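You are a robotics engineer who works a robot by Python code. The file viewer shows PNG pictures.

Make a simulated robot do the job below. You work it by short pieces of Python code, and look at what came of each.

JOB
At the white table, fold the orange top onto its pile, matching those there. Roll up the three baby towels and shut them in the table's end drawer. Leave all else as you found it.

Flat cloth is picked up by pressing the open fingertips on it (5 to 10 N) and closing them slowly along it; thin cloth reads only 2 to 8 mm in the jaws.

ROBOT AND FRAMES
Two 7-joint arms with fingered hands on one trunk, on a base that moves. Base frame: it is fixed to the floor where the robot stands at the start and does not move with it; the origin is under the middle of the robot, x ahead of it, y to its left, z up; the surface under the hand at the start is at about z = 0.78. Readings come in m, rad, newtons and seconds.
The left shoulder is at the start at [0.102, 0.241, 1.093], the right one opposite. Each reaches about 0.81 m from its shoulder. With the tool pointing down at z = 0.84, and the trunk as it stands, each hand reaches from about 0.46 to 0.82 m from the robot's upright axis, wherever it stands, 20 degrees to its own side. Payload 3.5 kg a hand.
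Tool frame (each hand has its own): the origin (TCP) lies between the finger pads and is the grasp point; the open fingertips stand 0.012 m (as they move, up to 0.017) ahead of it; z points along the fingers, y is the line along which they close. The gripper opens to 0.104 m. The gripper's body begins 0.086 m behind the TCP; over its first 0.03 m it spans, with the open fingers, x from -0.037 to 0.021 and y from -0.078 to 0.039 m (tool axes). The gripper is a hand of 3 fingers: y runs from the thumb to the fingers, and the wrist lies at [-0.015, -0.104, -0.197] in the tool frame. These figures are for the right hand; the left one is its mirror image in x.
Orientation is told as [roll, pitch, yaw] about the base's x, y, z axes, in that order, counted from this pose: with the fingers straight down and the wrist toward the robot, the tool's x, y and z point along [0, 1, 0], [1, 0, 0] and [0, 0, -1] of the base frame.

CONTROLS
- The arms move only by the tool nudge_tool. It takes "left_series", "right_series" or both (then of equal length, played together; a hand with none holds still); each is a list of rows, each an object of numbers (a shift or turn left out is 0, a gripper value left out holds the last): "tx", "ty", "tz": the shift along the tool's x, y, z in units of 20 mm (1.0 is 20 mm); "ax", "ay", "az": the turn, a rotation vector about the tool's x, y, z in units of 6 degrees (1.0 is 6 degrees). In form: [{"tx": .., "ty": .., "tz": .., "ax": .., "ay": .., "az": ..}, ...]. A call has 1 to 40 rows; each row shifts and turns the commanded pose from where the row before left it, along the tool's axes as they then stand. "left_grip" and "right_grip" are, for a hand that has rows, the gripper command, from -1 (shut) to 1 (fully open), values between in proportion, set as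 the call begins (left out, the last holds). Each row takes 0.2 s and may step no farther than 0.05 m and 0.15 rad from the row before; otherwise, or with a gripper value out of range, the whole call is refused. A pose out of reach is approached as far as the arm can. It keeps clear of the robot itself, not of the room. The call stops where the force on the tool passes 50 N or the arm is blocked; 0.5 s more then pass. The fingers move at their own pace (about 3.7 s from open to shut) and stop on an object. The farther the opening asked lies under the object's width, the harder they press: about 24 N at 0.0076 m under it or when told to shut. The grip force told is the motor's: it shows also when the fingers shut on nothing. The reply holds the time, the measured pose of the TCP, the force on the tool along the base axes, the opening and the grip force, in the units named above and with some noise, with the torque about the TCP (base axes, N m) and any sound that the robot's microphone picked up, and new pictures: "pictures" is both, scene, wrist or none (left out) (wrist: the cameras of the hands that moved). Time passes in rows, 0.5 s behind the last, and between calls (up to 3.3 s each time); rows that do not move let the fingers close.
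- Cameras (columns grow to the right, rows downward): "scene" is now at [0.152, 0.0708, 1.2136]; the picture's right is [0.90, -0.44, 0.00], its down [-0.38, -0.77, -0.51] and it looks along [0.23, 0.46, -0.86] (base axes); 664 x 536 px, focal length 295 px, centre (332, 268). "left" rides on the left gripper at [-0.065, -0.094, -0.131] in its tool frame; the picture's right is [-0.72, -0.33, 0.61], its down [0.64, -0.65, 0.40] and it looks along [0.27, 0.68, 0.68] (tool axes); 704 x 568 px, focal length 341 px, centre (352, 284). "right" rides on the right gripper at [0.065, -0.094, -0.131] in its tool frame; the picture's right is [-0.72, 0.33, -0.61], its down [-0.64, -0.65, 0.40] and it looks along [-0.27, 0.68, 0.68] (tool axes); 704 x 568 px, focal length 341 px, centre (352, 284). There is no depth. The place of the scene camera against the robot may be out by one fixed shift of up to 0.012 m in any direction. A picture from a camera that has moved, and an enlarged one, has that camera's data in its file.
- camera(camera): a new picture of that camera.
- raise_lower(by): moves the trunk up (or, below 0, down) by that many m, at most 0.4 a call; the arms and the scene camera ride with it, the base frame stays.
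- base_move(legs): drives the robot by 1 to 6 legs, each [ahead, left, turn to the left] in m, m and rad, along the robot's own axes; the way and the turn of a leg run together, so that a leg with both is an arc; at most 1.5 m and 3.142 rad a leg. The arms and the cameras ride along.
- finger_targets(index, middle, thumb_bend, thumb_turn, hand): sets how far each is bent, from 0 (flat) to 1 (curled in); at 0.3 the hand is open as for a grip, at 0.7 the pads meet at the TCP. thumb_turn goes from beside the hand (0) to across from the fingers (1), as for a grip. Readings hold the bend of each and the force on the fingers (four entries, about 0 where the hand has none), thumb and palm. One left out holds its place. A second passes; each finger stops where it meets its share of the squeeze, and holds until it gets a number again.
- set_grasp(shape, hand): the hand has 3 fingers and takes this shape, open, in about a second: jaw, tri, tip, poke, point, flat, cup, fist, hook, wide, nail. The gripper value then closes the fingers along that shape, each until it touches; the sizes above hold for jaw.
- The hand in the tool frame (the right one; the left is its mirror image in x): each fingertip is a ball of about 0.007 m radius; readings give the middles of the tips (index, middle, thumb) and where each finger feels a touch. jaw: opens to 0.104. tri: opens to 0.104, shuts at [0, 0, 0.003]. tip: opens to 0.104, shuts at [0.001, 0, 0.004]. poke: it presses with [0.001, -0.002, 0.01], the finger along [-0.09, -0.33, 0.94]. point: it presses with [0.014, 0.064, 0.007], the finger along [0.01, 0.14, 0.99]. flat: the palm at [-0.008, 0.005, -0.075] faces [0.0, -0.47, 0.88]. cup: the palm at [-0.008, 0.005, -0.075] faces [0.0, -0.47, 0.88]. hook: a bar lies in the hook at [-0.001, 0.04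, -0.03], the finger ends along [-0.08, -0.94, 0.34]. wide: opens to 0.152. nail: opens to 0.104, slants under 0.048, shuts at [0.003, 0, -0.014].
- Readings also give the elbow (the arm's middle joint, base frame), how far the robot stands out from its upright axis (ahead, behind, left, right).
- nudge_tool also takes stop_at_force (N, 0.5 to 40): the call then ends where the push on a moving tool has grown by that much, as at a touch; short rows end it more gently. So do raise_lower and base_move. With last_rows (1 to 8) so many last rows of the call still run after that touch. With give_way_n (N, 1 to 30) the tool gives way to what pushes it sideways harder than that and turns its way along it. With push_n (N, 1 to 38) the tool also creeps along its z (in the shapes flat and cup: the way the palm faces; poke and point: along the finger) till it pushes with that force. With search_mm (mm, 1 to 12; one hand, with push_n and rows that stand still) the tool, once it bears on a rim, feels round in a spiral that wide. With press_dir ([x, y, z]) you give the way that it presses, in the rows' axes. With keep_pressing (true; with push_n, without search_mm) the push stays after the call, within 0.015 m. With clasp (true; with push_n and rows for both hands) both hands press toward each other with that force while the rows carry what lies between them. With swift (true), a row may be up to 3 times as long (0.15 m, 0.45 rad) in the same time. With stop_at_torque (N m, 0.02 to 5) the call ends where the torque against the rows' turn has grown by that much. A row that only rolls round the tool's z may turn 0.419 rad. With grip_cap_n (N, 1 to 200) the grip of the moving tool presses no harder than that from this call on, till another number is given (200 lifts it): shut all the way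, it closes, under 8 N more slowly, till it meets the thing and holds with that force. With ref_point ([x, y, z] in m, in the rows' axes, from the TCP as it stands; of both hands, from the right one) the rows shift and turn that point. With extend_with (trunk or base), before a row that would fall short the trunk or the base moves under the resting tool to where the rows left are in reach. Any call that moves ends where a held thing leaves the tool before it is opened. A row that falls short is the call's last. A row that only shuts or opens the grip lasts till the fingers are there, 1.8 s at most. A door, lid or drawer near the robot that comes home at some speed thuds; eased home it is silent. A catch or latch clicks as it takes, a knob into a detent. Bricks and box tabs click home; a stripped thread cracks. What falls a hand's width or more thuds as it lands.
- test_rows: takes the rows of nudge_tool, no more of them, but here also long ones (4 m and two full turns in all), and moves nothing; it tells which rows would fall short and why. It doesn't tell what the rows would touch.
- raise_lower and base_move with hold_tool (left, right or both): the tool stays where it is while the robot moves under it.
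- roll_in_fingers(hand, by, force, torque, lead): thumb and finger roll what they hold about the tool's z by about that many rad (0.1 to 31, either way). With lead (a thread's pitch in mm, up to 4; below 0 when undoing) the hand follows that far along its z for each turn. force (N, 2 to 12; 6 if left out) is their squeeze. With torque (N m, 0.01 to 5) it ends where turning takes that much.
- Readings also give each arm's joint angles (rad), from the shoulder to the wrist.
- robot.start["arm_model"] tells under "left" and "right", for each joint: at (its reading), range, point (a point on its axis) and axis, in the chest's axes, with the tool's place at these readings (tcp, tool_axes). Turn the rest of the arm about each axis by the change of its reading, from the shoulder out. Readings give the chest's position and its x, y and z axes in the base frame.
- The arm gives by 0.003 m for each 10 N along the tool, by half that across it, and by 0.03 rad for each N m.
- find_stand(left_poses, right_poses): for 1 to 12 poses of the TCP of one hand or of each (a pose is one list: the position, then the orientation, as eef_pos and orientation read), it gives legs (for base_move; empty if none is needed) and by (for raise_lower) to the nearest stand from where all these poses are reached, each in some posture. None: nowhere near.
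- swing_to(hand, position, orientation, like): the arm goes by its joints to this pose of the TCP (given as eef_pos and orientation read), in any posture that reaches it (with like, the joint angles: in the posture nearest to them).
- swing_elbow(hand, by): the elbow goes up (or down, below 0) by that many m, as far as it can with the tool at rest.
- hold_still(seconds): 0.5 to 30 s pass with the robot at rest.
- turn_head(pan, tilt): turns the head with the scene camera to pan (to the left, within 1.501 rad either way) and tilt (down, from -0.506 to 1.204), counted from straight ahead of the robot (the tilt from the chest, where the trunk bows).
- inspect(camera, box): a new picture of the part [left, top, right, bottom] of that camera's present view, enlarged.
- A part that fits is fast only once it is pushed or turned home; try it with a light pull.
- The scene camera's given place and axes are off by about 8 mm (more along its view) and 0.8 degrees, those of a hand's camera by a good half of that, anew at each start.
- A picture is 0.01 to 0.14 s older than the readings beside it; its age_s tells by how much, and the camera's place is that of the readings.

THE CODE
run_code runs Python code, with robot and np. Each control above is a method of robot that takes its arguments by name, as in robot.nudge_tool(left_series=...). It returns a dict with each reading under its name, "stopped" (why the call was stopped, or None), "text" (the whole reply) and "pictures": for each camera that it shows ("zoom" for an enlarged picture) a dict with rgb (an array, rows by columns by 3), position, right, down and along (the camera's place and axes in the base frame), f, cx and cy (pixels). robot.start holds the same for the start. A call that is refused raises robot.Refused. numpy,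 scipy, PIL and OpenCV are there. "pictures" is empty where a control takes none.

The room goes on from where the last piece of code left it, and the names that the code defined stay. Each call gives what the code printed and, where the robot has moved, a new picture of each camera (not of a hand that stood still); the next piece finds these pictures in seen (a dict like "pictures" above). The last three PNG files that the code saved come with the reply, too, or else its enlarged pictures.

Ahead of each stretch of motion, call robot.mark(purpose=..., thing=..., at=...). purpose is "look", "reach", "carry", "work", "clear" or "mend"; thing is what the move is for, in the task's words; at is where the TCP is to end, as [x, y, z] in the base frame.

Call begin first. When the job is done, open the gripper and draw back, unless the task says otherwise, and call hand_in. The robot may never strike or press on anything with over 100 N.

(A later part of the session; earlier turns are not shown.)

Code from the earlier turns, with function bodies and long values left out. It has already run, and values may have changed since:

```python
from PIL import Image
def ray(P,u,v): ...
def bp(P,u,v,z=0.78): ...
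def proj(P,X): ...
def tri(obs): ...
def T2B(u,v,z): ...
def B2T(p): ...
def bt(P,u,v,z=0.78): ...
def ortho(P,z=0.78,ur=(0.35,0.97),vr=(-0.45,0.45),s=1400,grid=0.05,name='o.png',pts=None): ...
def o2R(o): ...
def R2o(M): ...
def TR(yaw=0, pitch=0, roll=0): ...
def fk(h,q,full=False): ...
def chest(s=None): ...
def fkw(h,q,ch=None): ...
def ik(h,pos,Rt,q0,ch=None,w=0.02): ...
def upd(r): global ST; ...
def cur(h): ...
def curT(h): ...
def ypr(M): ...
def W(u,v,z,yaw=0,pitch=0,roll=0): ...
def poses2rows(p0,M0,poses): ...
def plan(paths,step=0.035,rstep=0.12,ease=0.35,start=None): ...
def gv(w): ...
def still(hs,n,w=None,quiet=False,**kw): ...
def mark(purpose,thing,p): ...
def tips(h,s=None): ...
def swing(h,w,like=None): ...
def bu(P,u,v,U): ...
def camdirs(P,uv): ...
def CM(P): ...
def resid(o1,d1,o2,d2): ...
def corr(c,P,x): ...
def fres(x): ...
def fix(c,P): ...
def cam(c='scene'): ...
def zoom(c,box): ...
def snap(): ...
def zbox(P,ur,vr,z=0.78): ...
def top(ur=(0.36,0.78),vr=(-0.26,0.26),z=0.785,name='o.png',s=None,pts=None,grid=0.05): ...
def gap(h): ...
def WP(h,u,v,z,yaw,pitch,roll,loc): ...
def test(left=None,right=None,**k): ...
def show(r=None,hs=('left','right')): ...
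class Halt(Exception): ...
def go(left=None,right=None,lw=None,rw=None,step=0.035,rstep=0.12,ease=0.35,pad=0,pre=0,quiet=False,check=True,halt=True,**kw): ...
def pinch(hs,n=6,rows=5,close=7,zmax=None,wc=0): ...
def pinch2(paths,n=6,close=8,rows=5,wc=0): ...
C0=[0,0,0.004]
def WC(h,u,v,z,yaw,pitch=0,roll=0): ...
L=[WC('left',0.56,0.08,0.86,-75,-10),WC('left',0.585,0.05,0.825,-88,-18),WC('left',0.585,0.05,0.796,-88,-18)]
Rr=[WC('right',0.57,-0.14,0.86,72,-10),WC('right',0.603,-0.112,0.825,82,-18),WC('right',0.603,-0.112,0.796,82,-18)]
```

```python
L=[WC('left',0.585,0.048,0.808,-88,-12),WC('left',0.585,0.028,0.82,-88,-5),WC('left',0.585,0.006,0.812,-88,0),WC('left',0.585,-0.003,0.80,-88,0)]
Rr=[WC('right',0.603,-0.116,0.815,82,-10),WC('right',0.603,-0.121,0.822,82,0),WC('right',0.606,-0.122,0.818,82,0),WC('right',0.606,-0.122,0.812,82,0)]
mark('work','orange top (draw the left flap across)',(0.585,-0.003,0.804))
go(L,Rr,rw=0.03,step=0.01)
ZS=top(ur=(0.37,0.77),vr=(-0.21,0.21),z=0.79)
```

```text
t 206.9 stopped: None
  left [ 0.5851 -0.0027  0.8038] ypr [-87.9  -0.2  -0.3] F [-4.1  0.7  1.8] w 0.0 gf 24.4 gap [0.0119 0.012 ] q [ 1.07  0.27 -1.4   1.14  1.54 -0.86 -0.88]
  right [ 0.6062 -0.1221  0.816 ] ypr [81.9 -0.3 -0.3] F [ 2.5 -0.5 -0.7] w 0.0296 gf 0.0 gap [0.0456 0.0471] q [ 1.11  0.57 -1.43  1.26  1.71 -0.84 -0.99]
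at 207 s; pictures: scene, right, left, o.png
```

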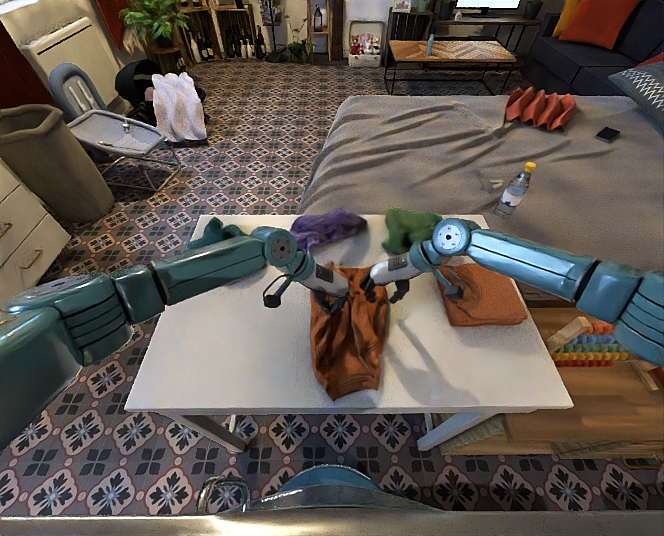

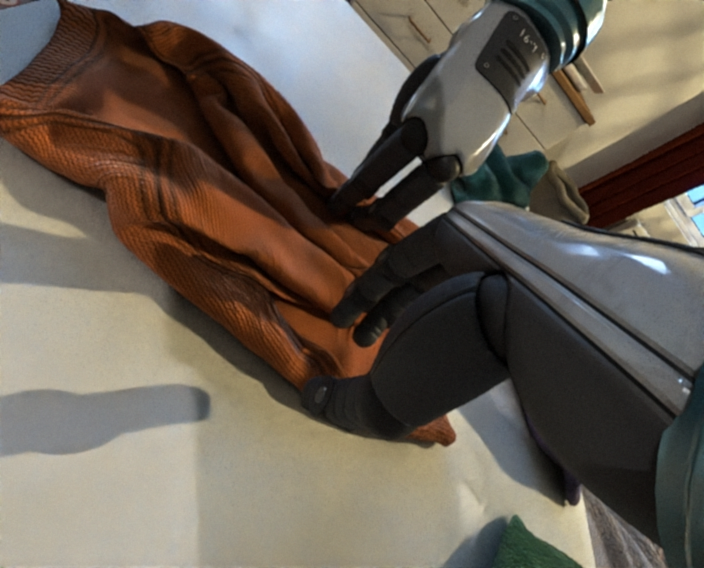

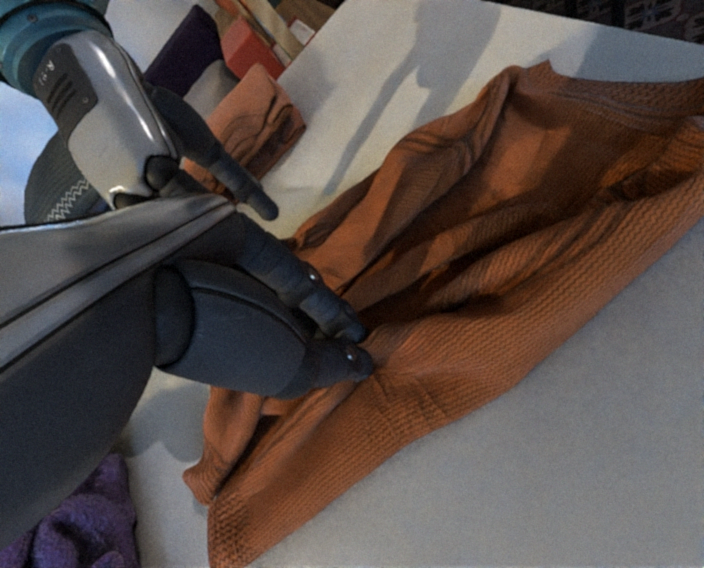

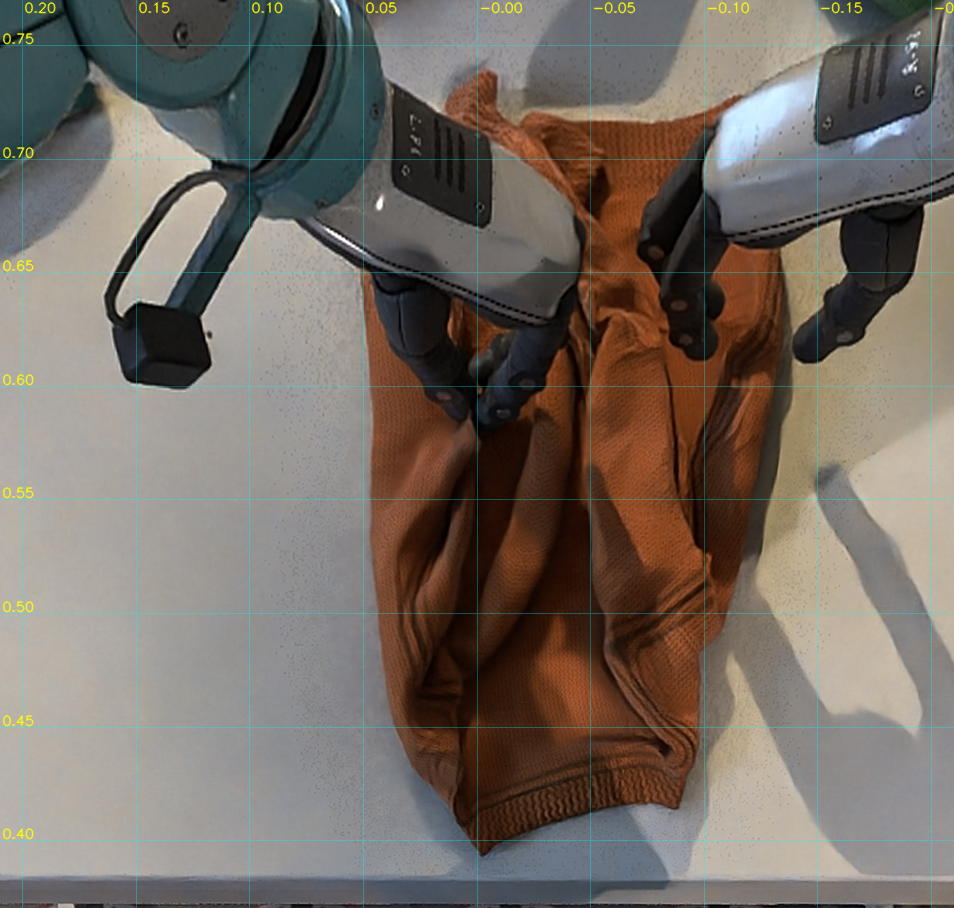

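```python
mark('reach','orange top (right flap)',(0.592,-0.113,0.797))
go([WC('left',0.585,-0.003,0.797,-88,0)],[WC('right',0.592,-0.114,0.808,82,-6)],lw=0.016,step=0.006,pad=1,quiet=True)
go([WC('left',0.585,0.0,0.83,-88,0),WC('left',0.58,0.10,0.865,-70,0)],[WC('right',0.592,-0.113,0.799,82,-6),WC('right',0.592,-0.113,0.7925,82,-6)],step=0.025)
go(None,[WC('right',0.592,-0.111,0.7905,82,-6)],rw=0,step=0.0006,pad=3)
ZR=zoom('right',[230,250,460,436]);ZS=top(ur=(0.37,0.77),vr=(-0.21,0.21),z=0.79);Image.fromarray(ZR['rgb']).save('zr.png')
```

```text
t 210.2 stopped: None
  left [0.5796 0.1003 0.8701] ypr [-70.  -0.   0.] F [-3.1 -0.2  0.7] w 0.0167 gf 0.1 gap [0.0317 0.0327] q [ 1.12  0.7  -1.39  1.64  1.37 -0.81 -0.38]
  right [ 0.592  -0.1125  0.7968] ypr [82.  -5.8 -0.3] F [2.4 0.4 1. ] w 0.0296 gf 0.0 gap [0.0456 0.0471] q [ 1.12  0.52 -1.51  1.28  1.58 -0.83 -0.84]
t 213.8 stopped: None
  right [ 0.5919 -0.1108  0.7946] ypr [82.  -6.   0.2] F [ 2.7 -0.9  1.9] w 0.0 gf 24.2 gap [0.0136 0.0151] q [ 1.12  0.51 -1.5   1.26  1.59 -0.83 -0.85]
at 214 s; pictures: scene, right, left, o.png, zr.png
```

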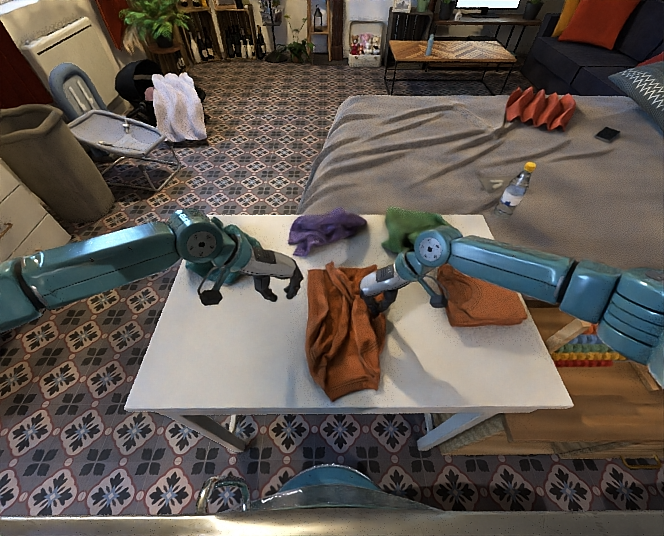

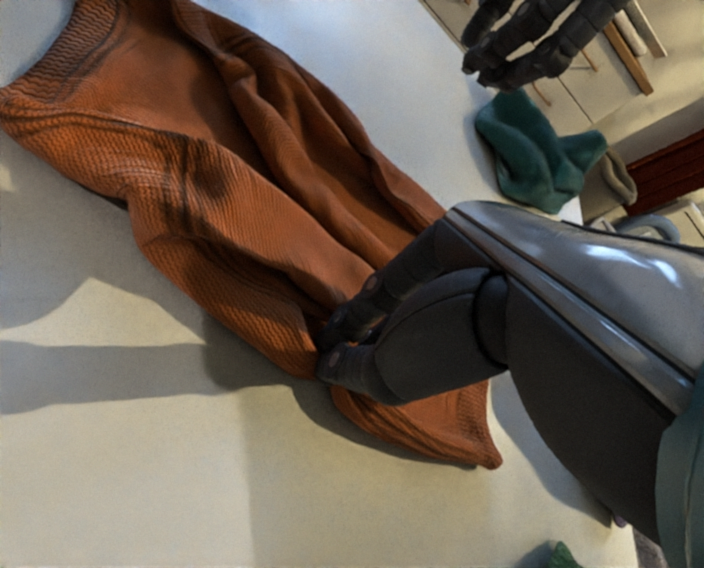

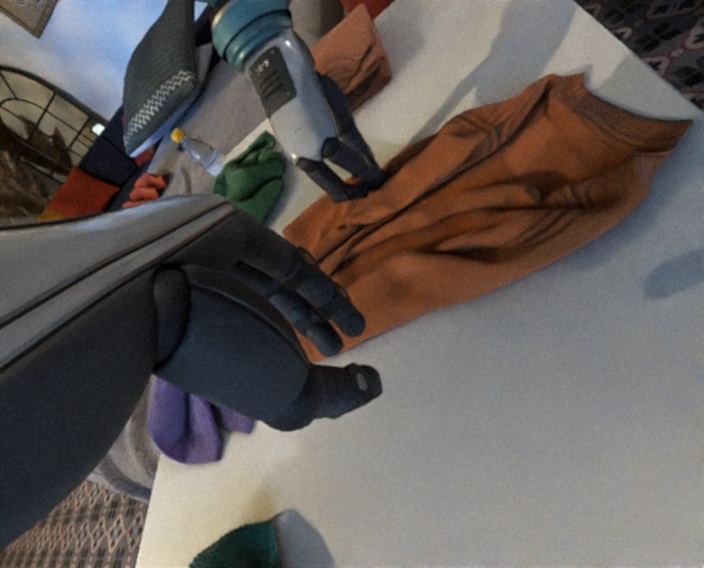

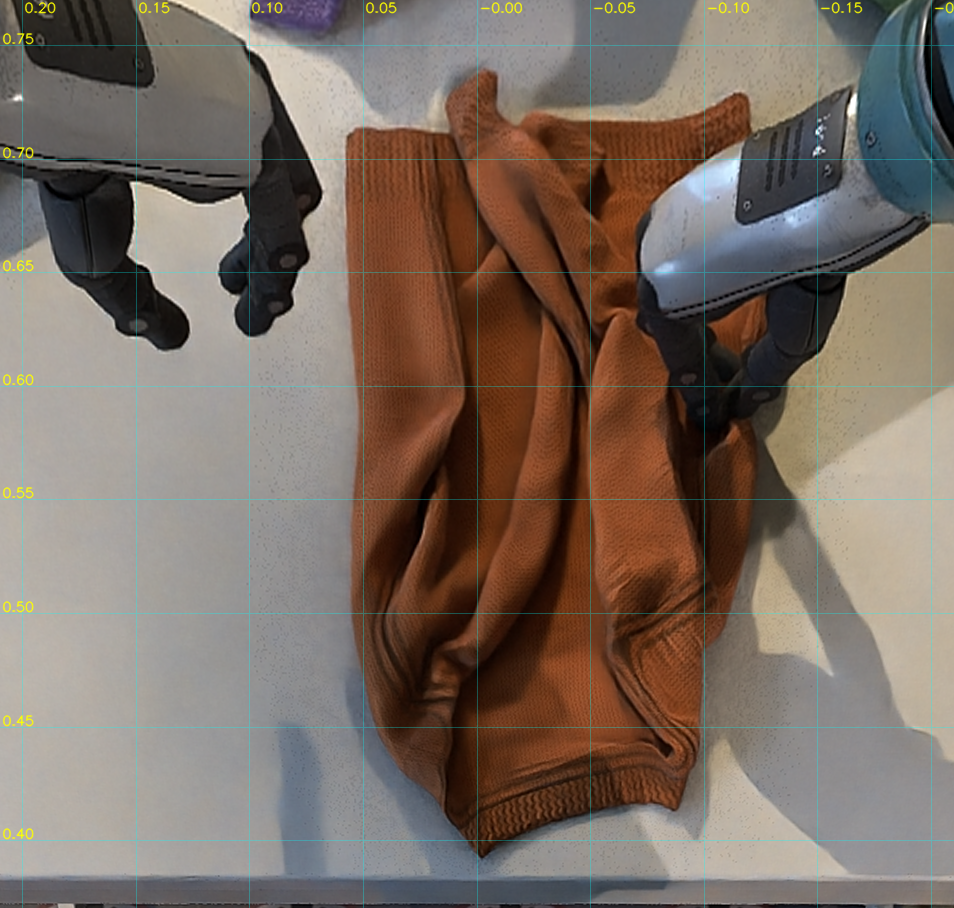

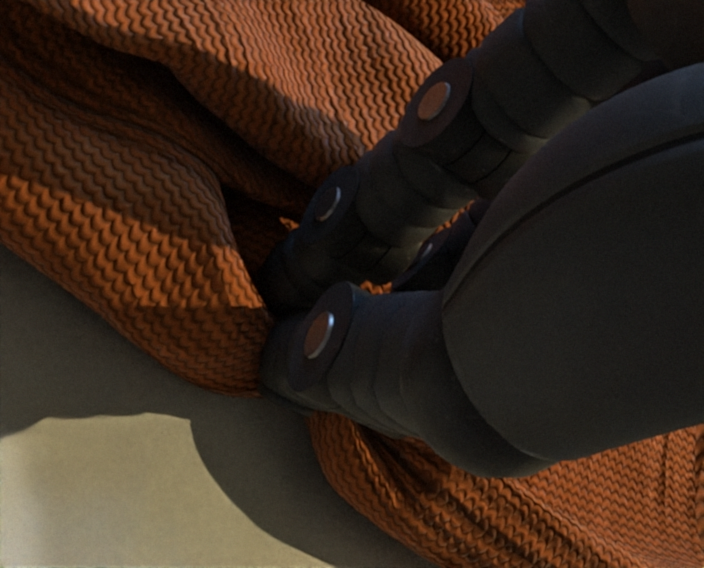

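```python
Rr=[WC('right',0.592,-0.108,0.81,82,-6),WC('right',0.594,-0.088,0.826,82,-8),WC('right',0.596,-0.064,0.82,82,-14),WC('right',0.597,-0.052,0.803,82,-18)]
mark('work','orange top (draw the right flap across)',(0.597,-0.052,0.807))
go(None,Rr,step=0.01)
ZS=top(ur=(0.37,0.77),vr=(-0.21,0.21),z=0.79)
```

```text
t 216.4 stopped: None
  right [ 0.5973 -0.0505  0.8062] ypr [ 81.8 -18.2  -0.3] F [ 2.3 -0.6 -0.8] w 0.0 gf 23.2 gap [0.0117 0.0146] q [ 1.24  0.25 -1.62  1.14  1.42 -0.97 -0.56]
at 218 s; pictures: scene, right, o.png
```

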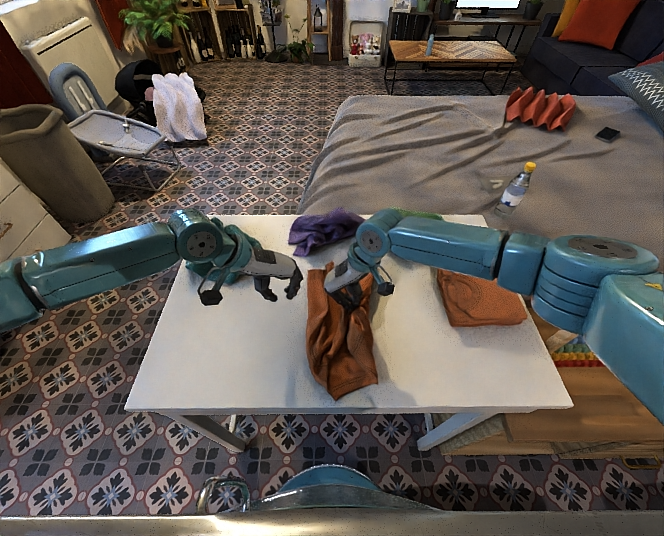

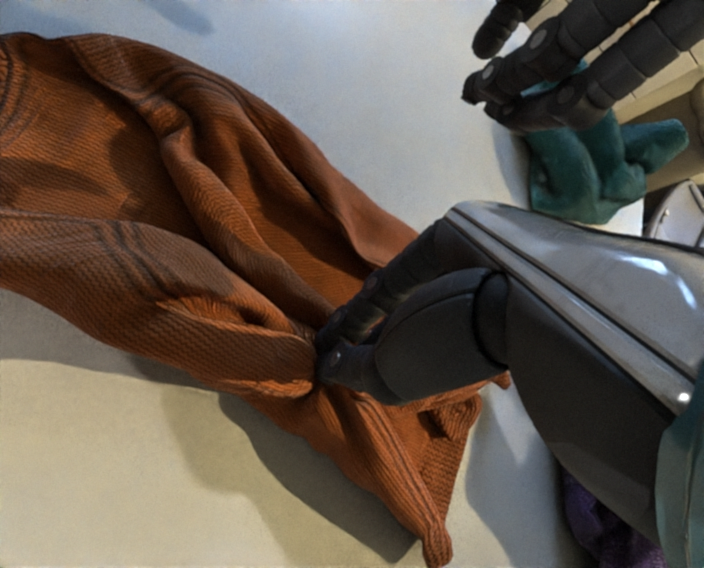

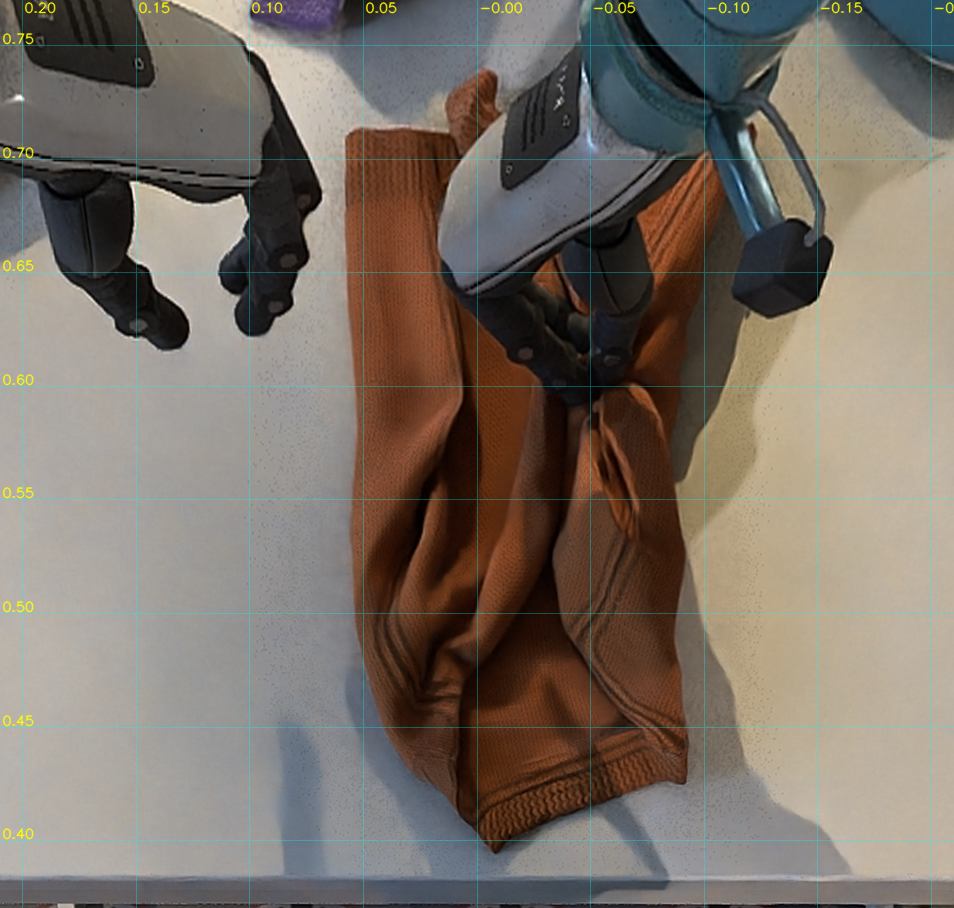

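```python
mark('clear','orange top (right flap)',(0.63,-0.14,0.86))
go(None,[WC('right',0.597,-0.052,0.797,82,-18)],rw=0.016,step=0.003,pad=1,quiet=True)
go(None,[WC('right',0.597,-0.054,0.83,82,-12),WC('right',0.62,-0.16,0.865,70,0)],step=0.025)
ZS=top(ur=(0.37,0.77),vr=(-0.21,0.21),z=0.79);PR=cam('right');PL=cam('left')
```

```text
t 220.7 stopped: stopped in row 3 (right hand): the held thing left the tool; the commanded pose is now the measured one
  right [ 0.5981 -0.0584  0.8422] ypr [ 80.2 -10.3  -0.2] F [ 2.9 -0.1 -0.8] w 0.0122 gf 0.0 gap [0.0299 0.0317] q [ 1.26  0.39 -1.57  1.31  1.48 -0.91 -0.55]
  | stopped in row 3 (right hand): the held thing left the tool; the commanded pose is now the measured one
Traceback (most recent call last):
  File "code64", line 4, in <module>
    go(None,[WC('right',0.597,-0.054,0.83,82,-12),WC('right',0.62,-0.16,0.865,70,0)],step=0.025)
    ~~^^^^^^^^^^^^^^^^^^^^^^^^^^^^^^^^^^^^^^^^^^^^^^^^^^^^^^^^^^^^^^^^^^^^^^^^^^^^^^^^^^^^^^^^^^
  File "code34", line 37, in go
    if bad and halt and 'stop_at_force' not in kw: raise Halt('stopped')
                                                   ^^^^^^^^^^^^^^^^^^^^^
Halt: stopped
at 221 s; pictures: scene, right
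```

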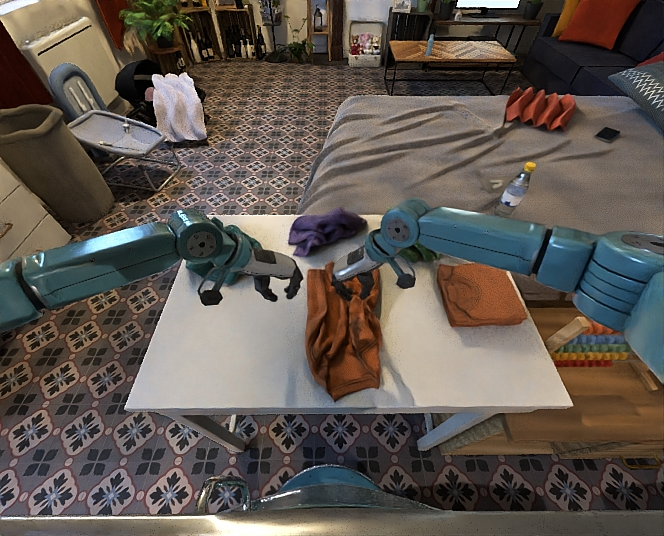

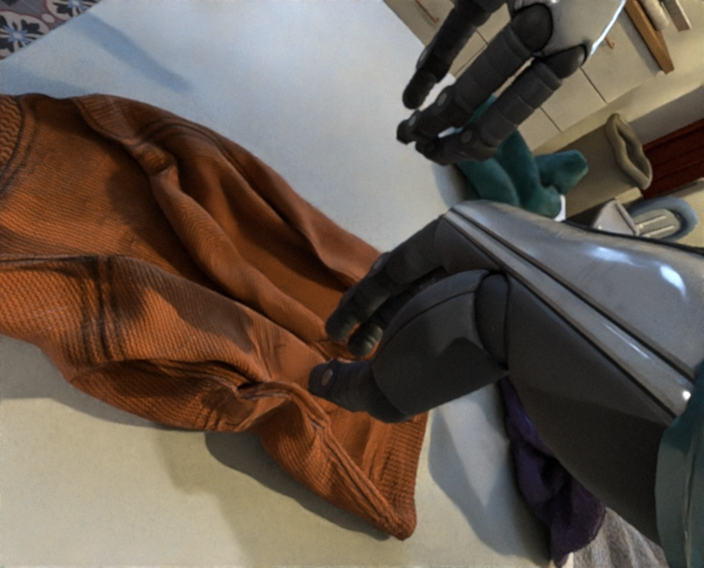

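```python
S9=snap()
mark('reach','orange top (right hem corner)',(0.66,-0.16,0.86))
go(None,[WC('right',0.64,-0.16,0.86,65,0)],rw=0.03,step=0.025)
ZS=top(ur=(0.37,0.77),vr=(-0.21,0.21),z=0.79);PR=cam('right');PL=cam('left')
```

```text
t 222.2 stopped: None
  right [ 0.6401 -0.1599  0.8639] ypr [65.3  0.1  0.1] F [ 2.2  0.2 -0.6] w 0.0252 gf 0.1 gap [0.0438 0.0454] q [ 1.18  0.68 -1.4   1.36  1.62 -0.79 -0.65]
at 222 s; pictures: scene, right, o.png
```

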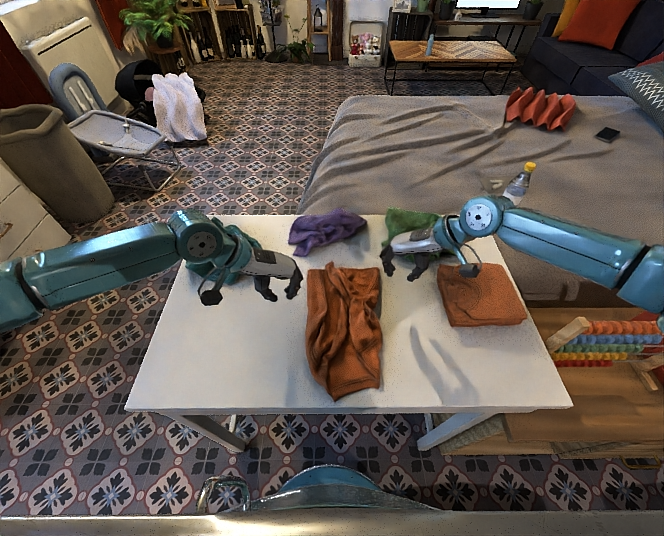

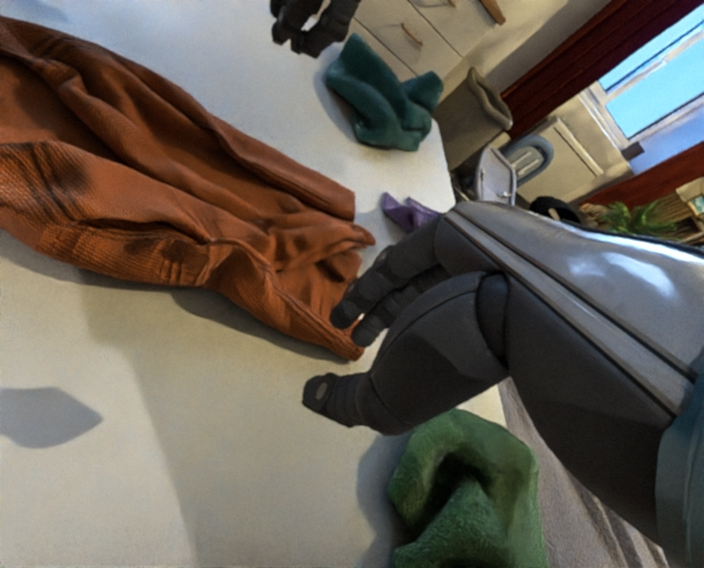

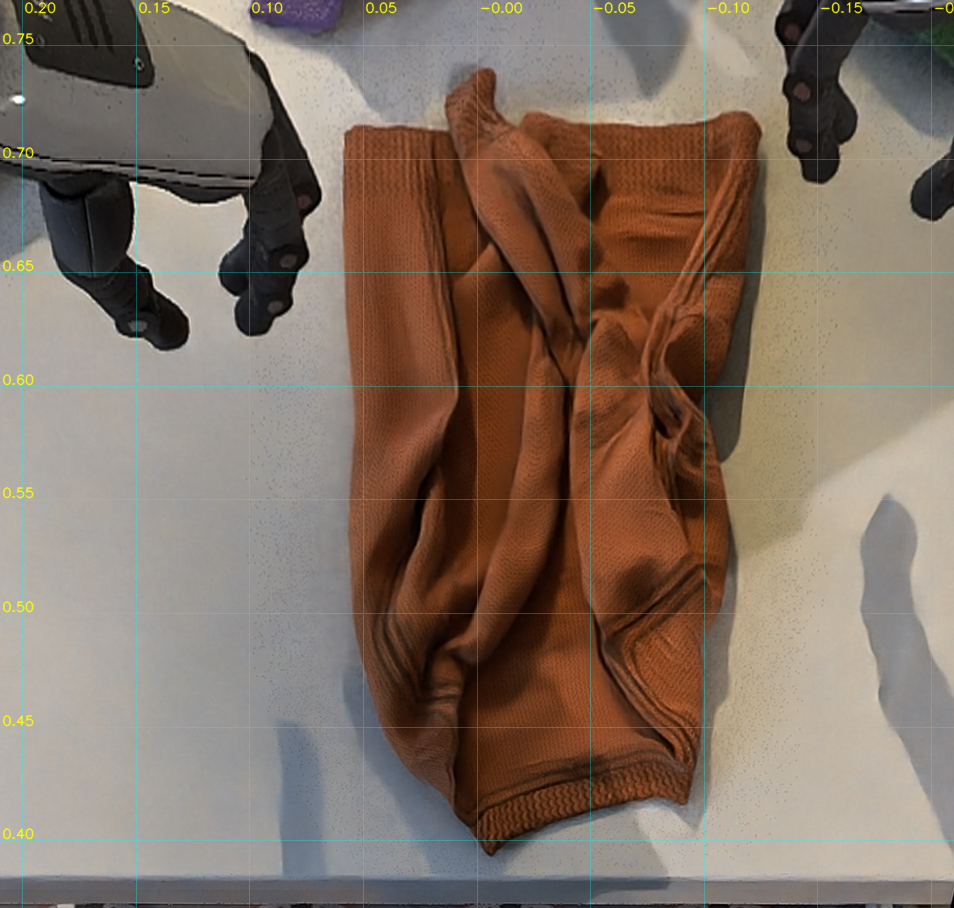

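```python
Zr=zoom('right',[190,200,390,361]);Zs=zoom('scene',[335,255,400,307]);
Image.fromarray(S9['right']['rgb'][330:568,220:480]).resize((780,714),Image.LANCZOS).save('a.png');Image.fromarray(Zr['rgb']).save('b.png');Image.fromarray(Zs['rgb']).save('c.png')
```

```text
at 222 s; pictures: a.png, b.png, c.png
```

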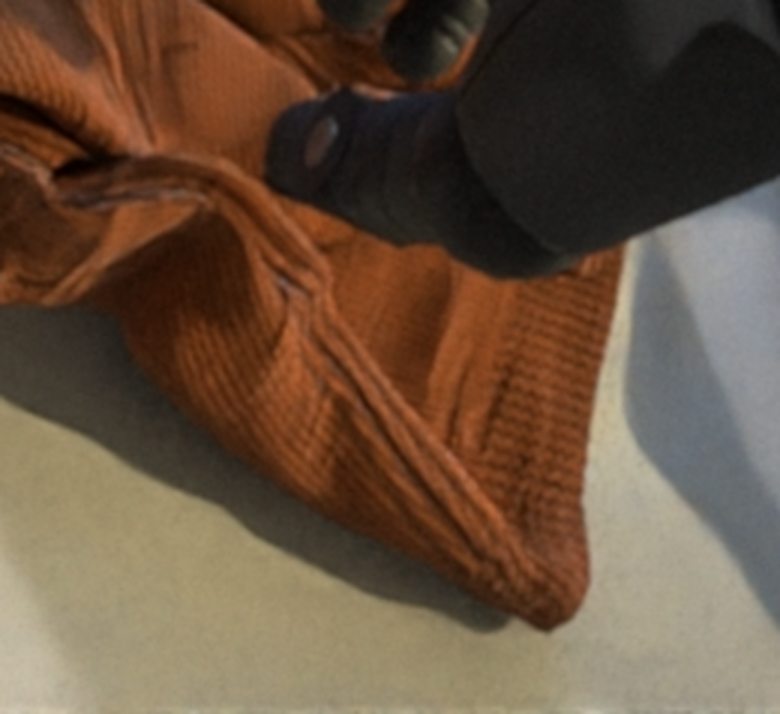

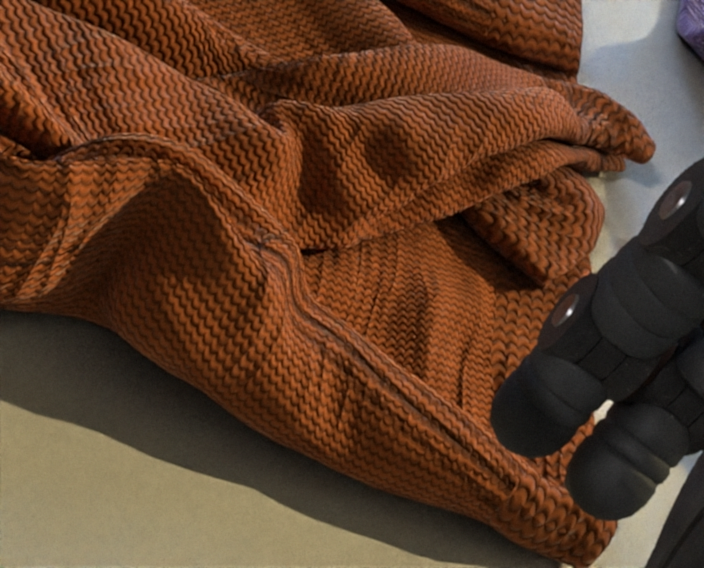

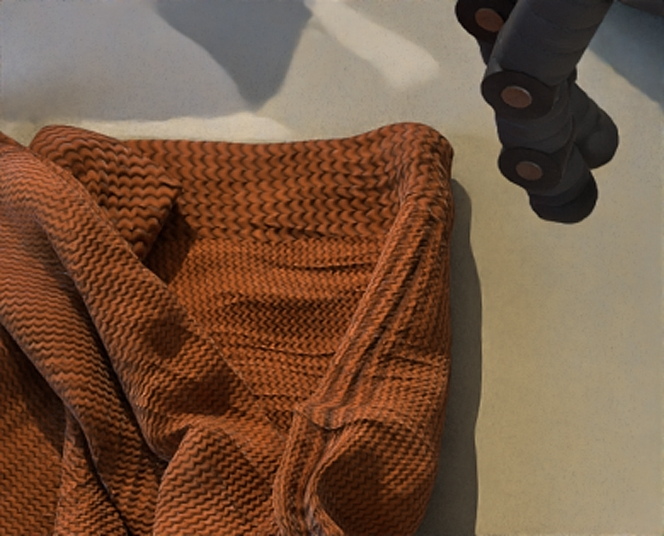

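```python
for n,obs in dict(kink=[(Zr,292,252),(Zs,305,410),(S9['right'],220+322/3,330+272/3)],rib=[(Zr,520,472),(Zs,408,200),(S9['right'],220+508/3,330+540/3)]).items():
    X,e=tri(obs);print(n,B2T(X).round(4),e)
```

```text
kink [ 0.624  -0.0803  0.8018] [array([ 3.2, -1.1]), array([ 2.3, 10.4]), array([3. , 0.6])]
rib [ 0.6878 -0.1114  0.7961] [array([10.4,  1.4]), array([ 3.4, 14. ]), array([ 2.2, -1.4])]
at 222 s; pictures: none, as the robot has not moved
```

```python
mark('reach','orange top (right flap near the hem)',(0.646,-0.099,0.797))
go(None,[WC('right',0.646,-0.105,0.83,64,-8),WC('right',0.646,-0.097,0.812,64,-12),WC('right',0.646,-0.097,0.7945,64,-12)],step=0.02)
go(None,[WC('right',0.645,-0.099,0.7915,64,-12)],rw=0,step=0.0008,pad=3)
ZR=zoom('right',[230,250,460,436])
```

```text
t 223.8 stopped: None
  right [ 0.6471 -0.096   0.7988] ypr [ 63.8 -12.   -0.1] F [ 2.4 -0.3 -0.1] w 0.0252 gf 0.0 gap [0.0438 0.0454] q [ 1.2   0.33 -1.54  1.02  1.46 -0.84 -0.48]
t 227.3 stopped: None
  right [ 0.6452 -0.0983  0.7956] ypr [ 63.7 -12.   -0.1] F [ 2.5  0.4 -0.2] w 0.0 gf 23.9 gap [0.0091 0.0132] q [ 1.19  0.34 -1.55  1.03  1.45 -0.83 -0.48]
at 228 s; pictures: scene, right, 292_zoom.png
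```

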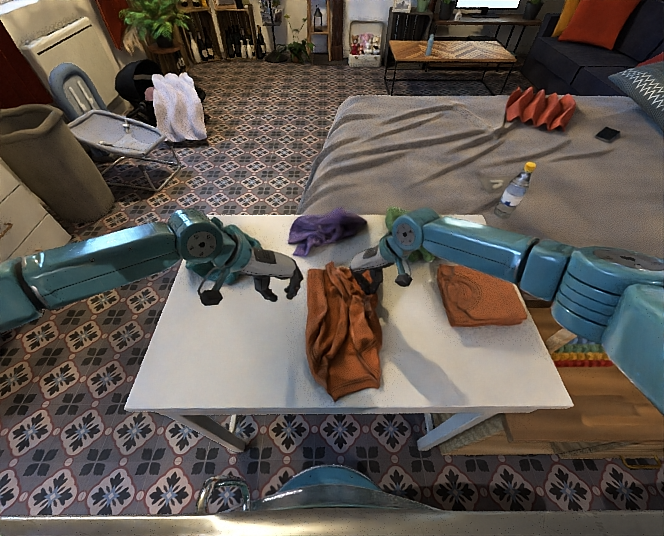

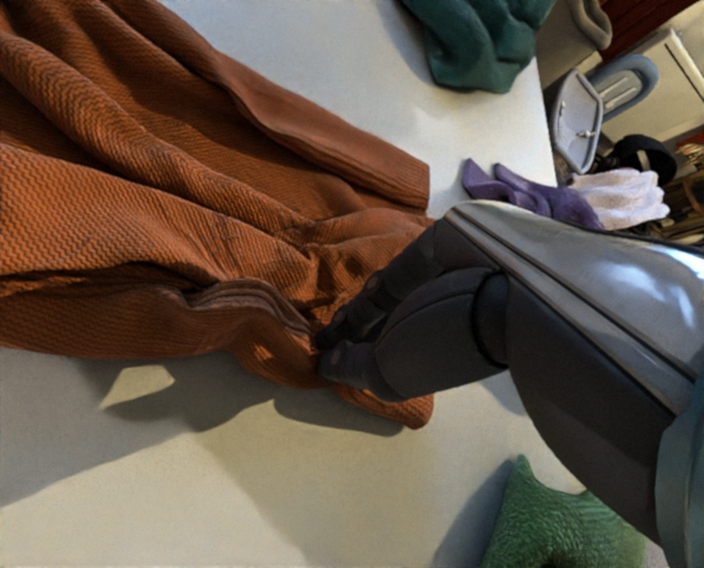

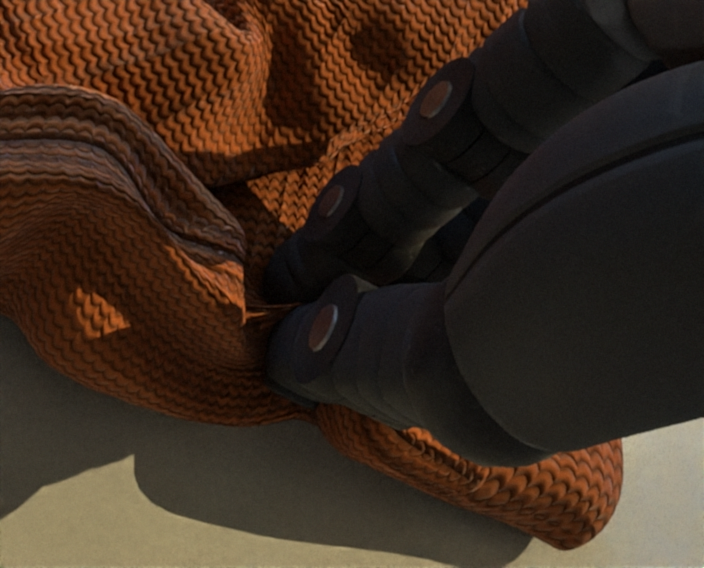

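```python
Rr=[WC('right',0.646,-0.096,0.808,66,-12),WC('right',0.647,-0.076,0.822,70,-12),WC('right',0.648,-0.05,0.818,74,-12),WC('right',0.648,-0.038,0.803,76,-12)]
mark('work','orange top (draw the right flap across)',(0.648,-0.038,0.807))
go(None,Rr,step=0.01,halt=False)
ZS=top(ur=(0.37,0.77),vr=(-0.21,0.21),z=0.79)
```

```text
t 231.5 stopped: None
  right [ 0.6474 -0.0371  0.8068] ypr [ 76.4 -12.1   0. ] F [ 2.7 -0.5 -0.4] w 0.0 gf 24.0 gap [0.0112 0.013 ] q [ 1.2   0.13 -1.49  0.81  1.53 -0.93 -0.76]
at 233 s; pictures: scene, right, o.png
```

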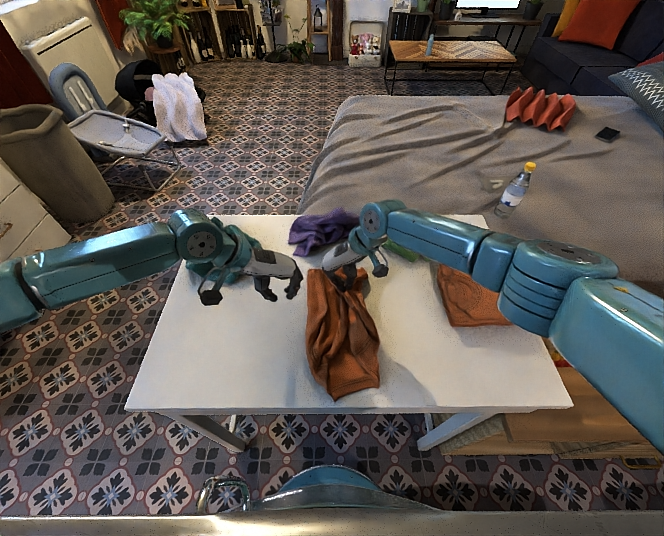

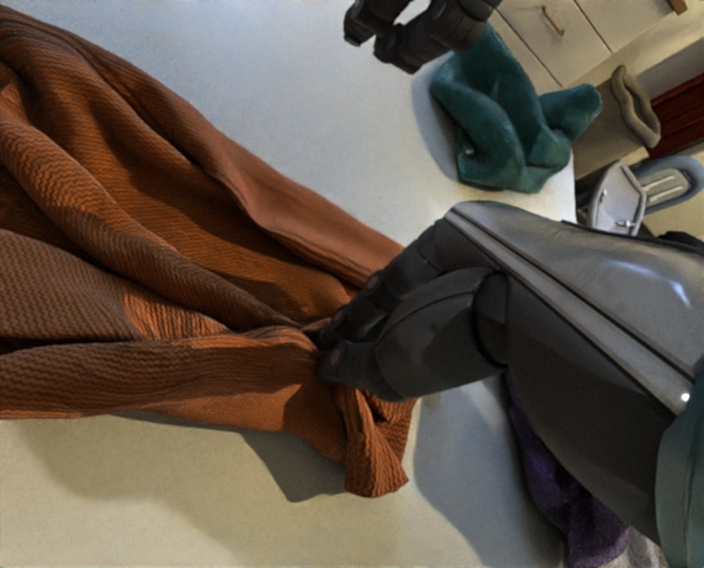

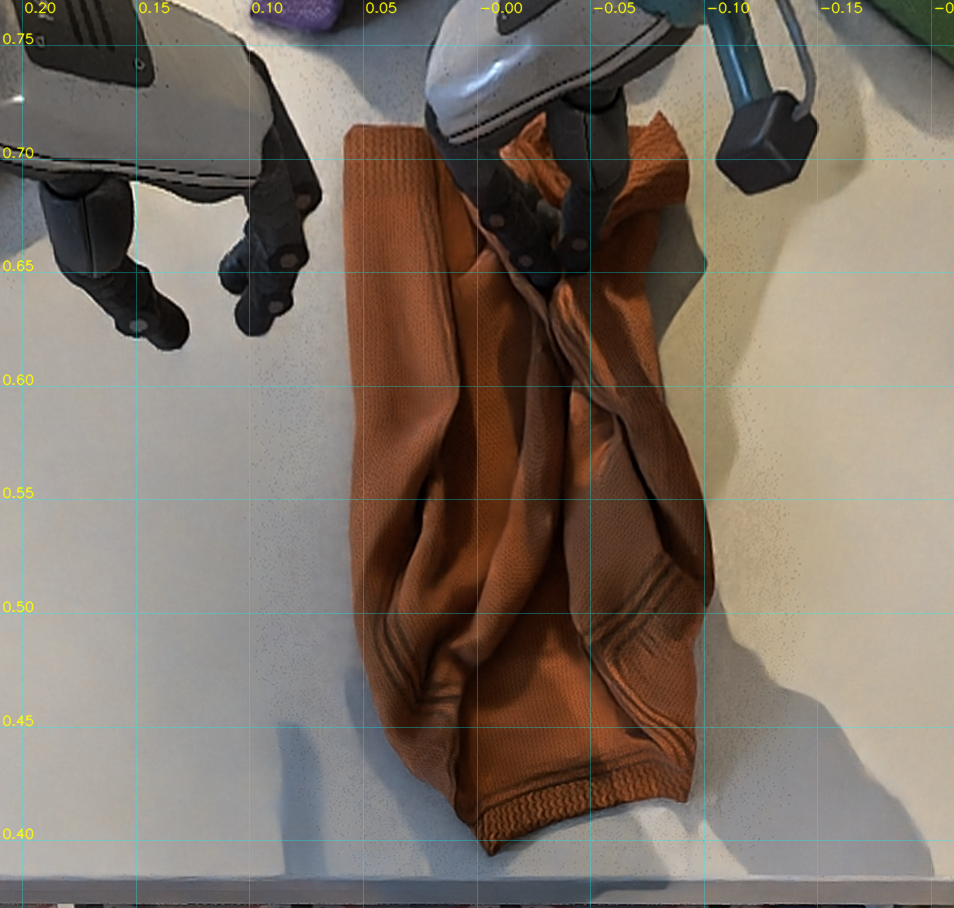

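```python
go(None,[WC('right',0.651,-0.038,0.80,92,-8),WC('right',0.652,-0.04,0.795,100,-6)],step=0.01,rstep=0.08)
mark('clear','orange top (right flap)',(0.55,-0.16,0.87))
still(['right'],4,w=0.026,quiet=True)
go([W(0.55,0.115,0.87,-55,0),W(0.50,0.125,0.87,-40,0)],[WC('right',0.65,-0.044,0.835,95,-5),W(0.52,-0.17,0.87,45,0)],lw=0.036,rw=0.036,step=0.03,halt=False)
ZS=top(ur=(0.37,0.77),vr=(-0.21,0.21),z=0.79)
```

```text
Traceback (most recent call last):
  File "code70", line 2, in <module>
    go(None,[WC('right',0.651,-0.038,0.80,92,-8),WC('right',0.652,-0.04,0.795,100,-6)],step=0.01,rstep=0.08)
    ~~^^^^^^^^^^^^^^^^^^^^^^^^^^^^^^^^^^^^^^^^^^^^^^^^^^^^^^^^^^^^^^^^^^^^^^^^^^^^^^^^^^^^^^^^^^^^^^^^^^^^^^
  File "code34", line 26, in go
    if 'every row is in reach' not in t: raise Halt('NOT MOVED (%d rows): '%n+' '.join(l for l in t.split('\n') if 'fingertips at' not in l))
                                         ^^^^^^^^^^^^^^^^^^^^^^^^^^^^^^^^^^^^^^^^^^^^^^^^^^^^^^^^^^^^^^^^^^^^^^^^^^^^^^^^^^^^^^^^^^^^^^^^^^^^
Halt: NOT MOVED (6 rows): right hand would fall short: row 6 (row 6: the arm is stretched; short by 0.002 m and 0.052 rad; the last pose is in reach with the trunk moved by -0.1 m; with extend_with the robot looks for a place from which the rows are in reach)
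at 234 s; pictures: scene
```

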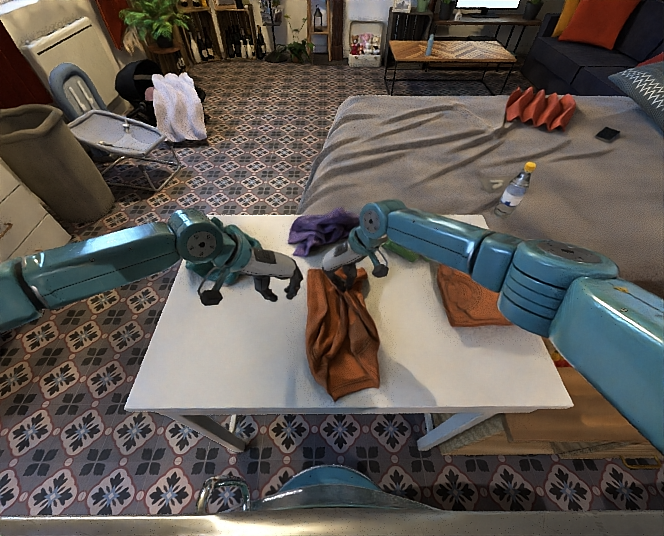

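```python
mark('work','orange top (set the right flap down)',(0.65,-0.04,0.80))
go(None,[WC('right',0.65,-0.038,0.80,88,-8),WC('right',0.65,-0.04,0.795,93,-6)],step=0.01,rstep=0.08)
mark('clear','orange top (right flap)',(0.52,-0.17,0.87))
still(['right'],4,w=0.026,quiet=True)
go([W(0.55,0.115,0.87,-55,0),W(0.50,0.125,0.87,-40,0)],[WC('right',0.648,-0.044,0.835,90,-5),W(0.52,-0.17,0.87,45,0)],lw=0.036,rw=0.036,step=0.03,halt=False)
ZS=top(ur=(0.37,0.77),vr=(-0.21,0.21),z=0.79)
```

```text
t 235.3 stopped: None
  right [ 0.6501 -0.0399  0.7994] ypr [92.8 -5.6  0.1] F [2.8 0.3 2.5] w 0.0 gf 24.1 gap [0.011  0.0124] q [ 1.17  0.03 -1.34  0.5   1.71 -1.06 -1.37]
t 240.3 stopped: None
  left [0.5005 0.1249 0.8701] ypr [-40.2   0.3  -0.1] F [-2.1 -0.   0.7] w 0.0354 gf 0.1 gap [0.0518 0.052 ] q [ 0.84  0.89 -1.3   2.15  0.58 -0.97  0.63]
  right [ 0.52   -0.1699  0.8704] ypr [44.9 -0.1  0.2] F [ 1.8 -0.3 -0.3] w 0.0367 gf 0.0 gap [0.0509 0.0525] q [ 1.03  1.01 -1.46  2.06  0.8  -0.76  0.44]
at 240 s; pictures: scene, right, left, o.png
```

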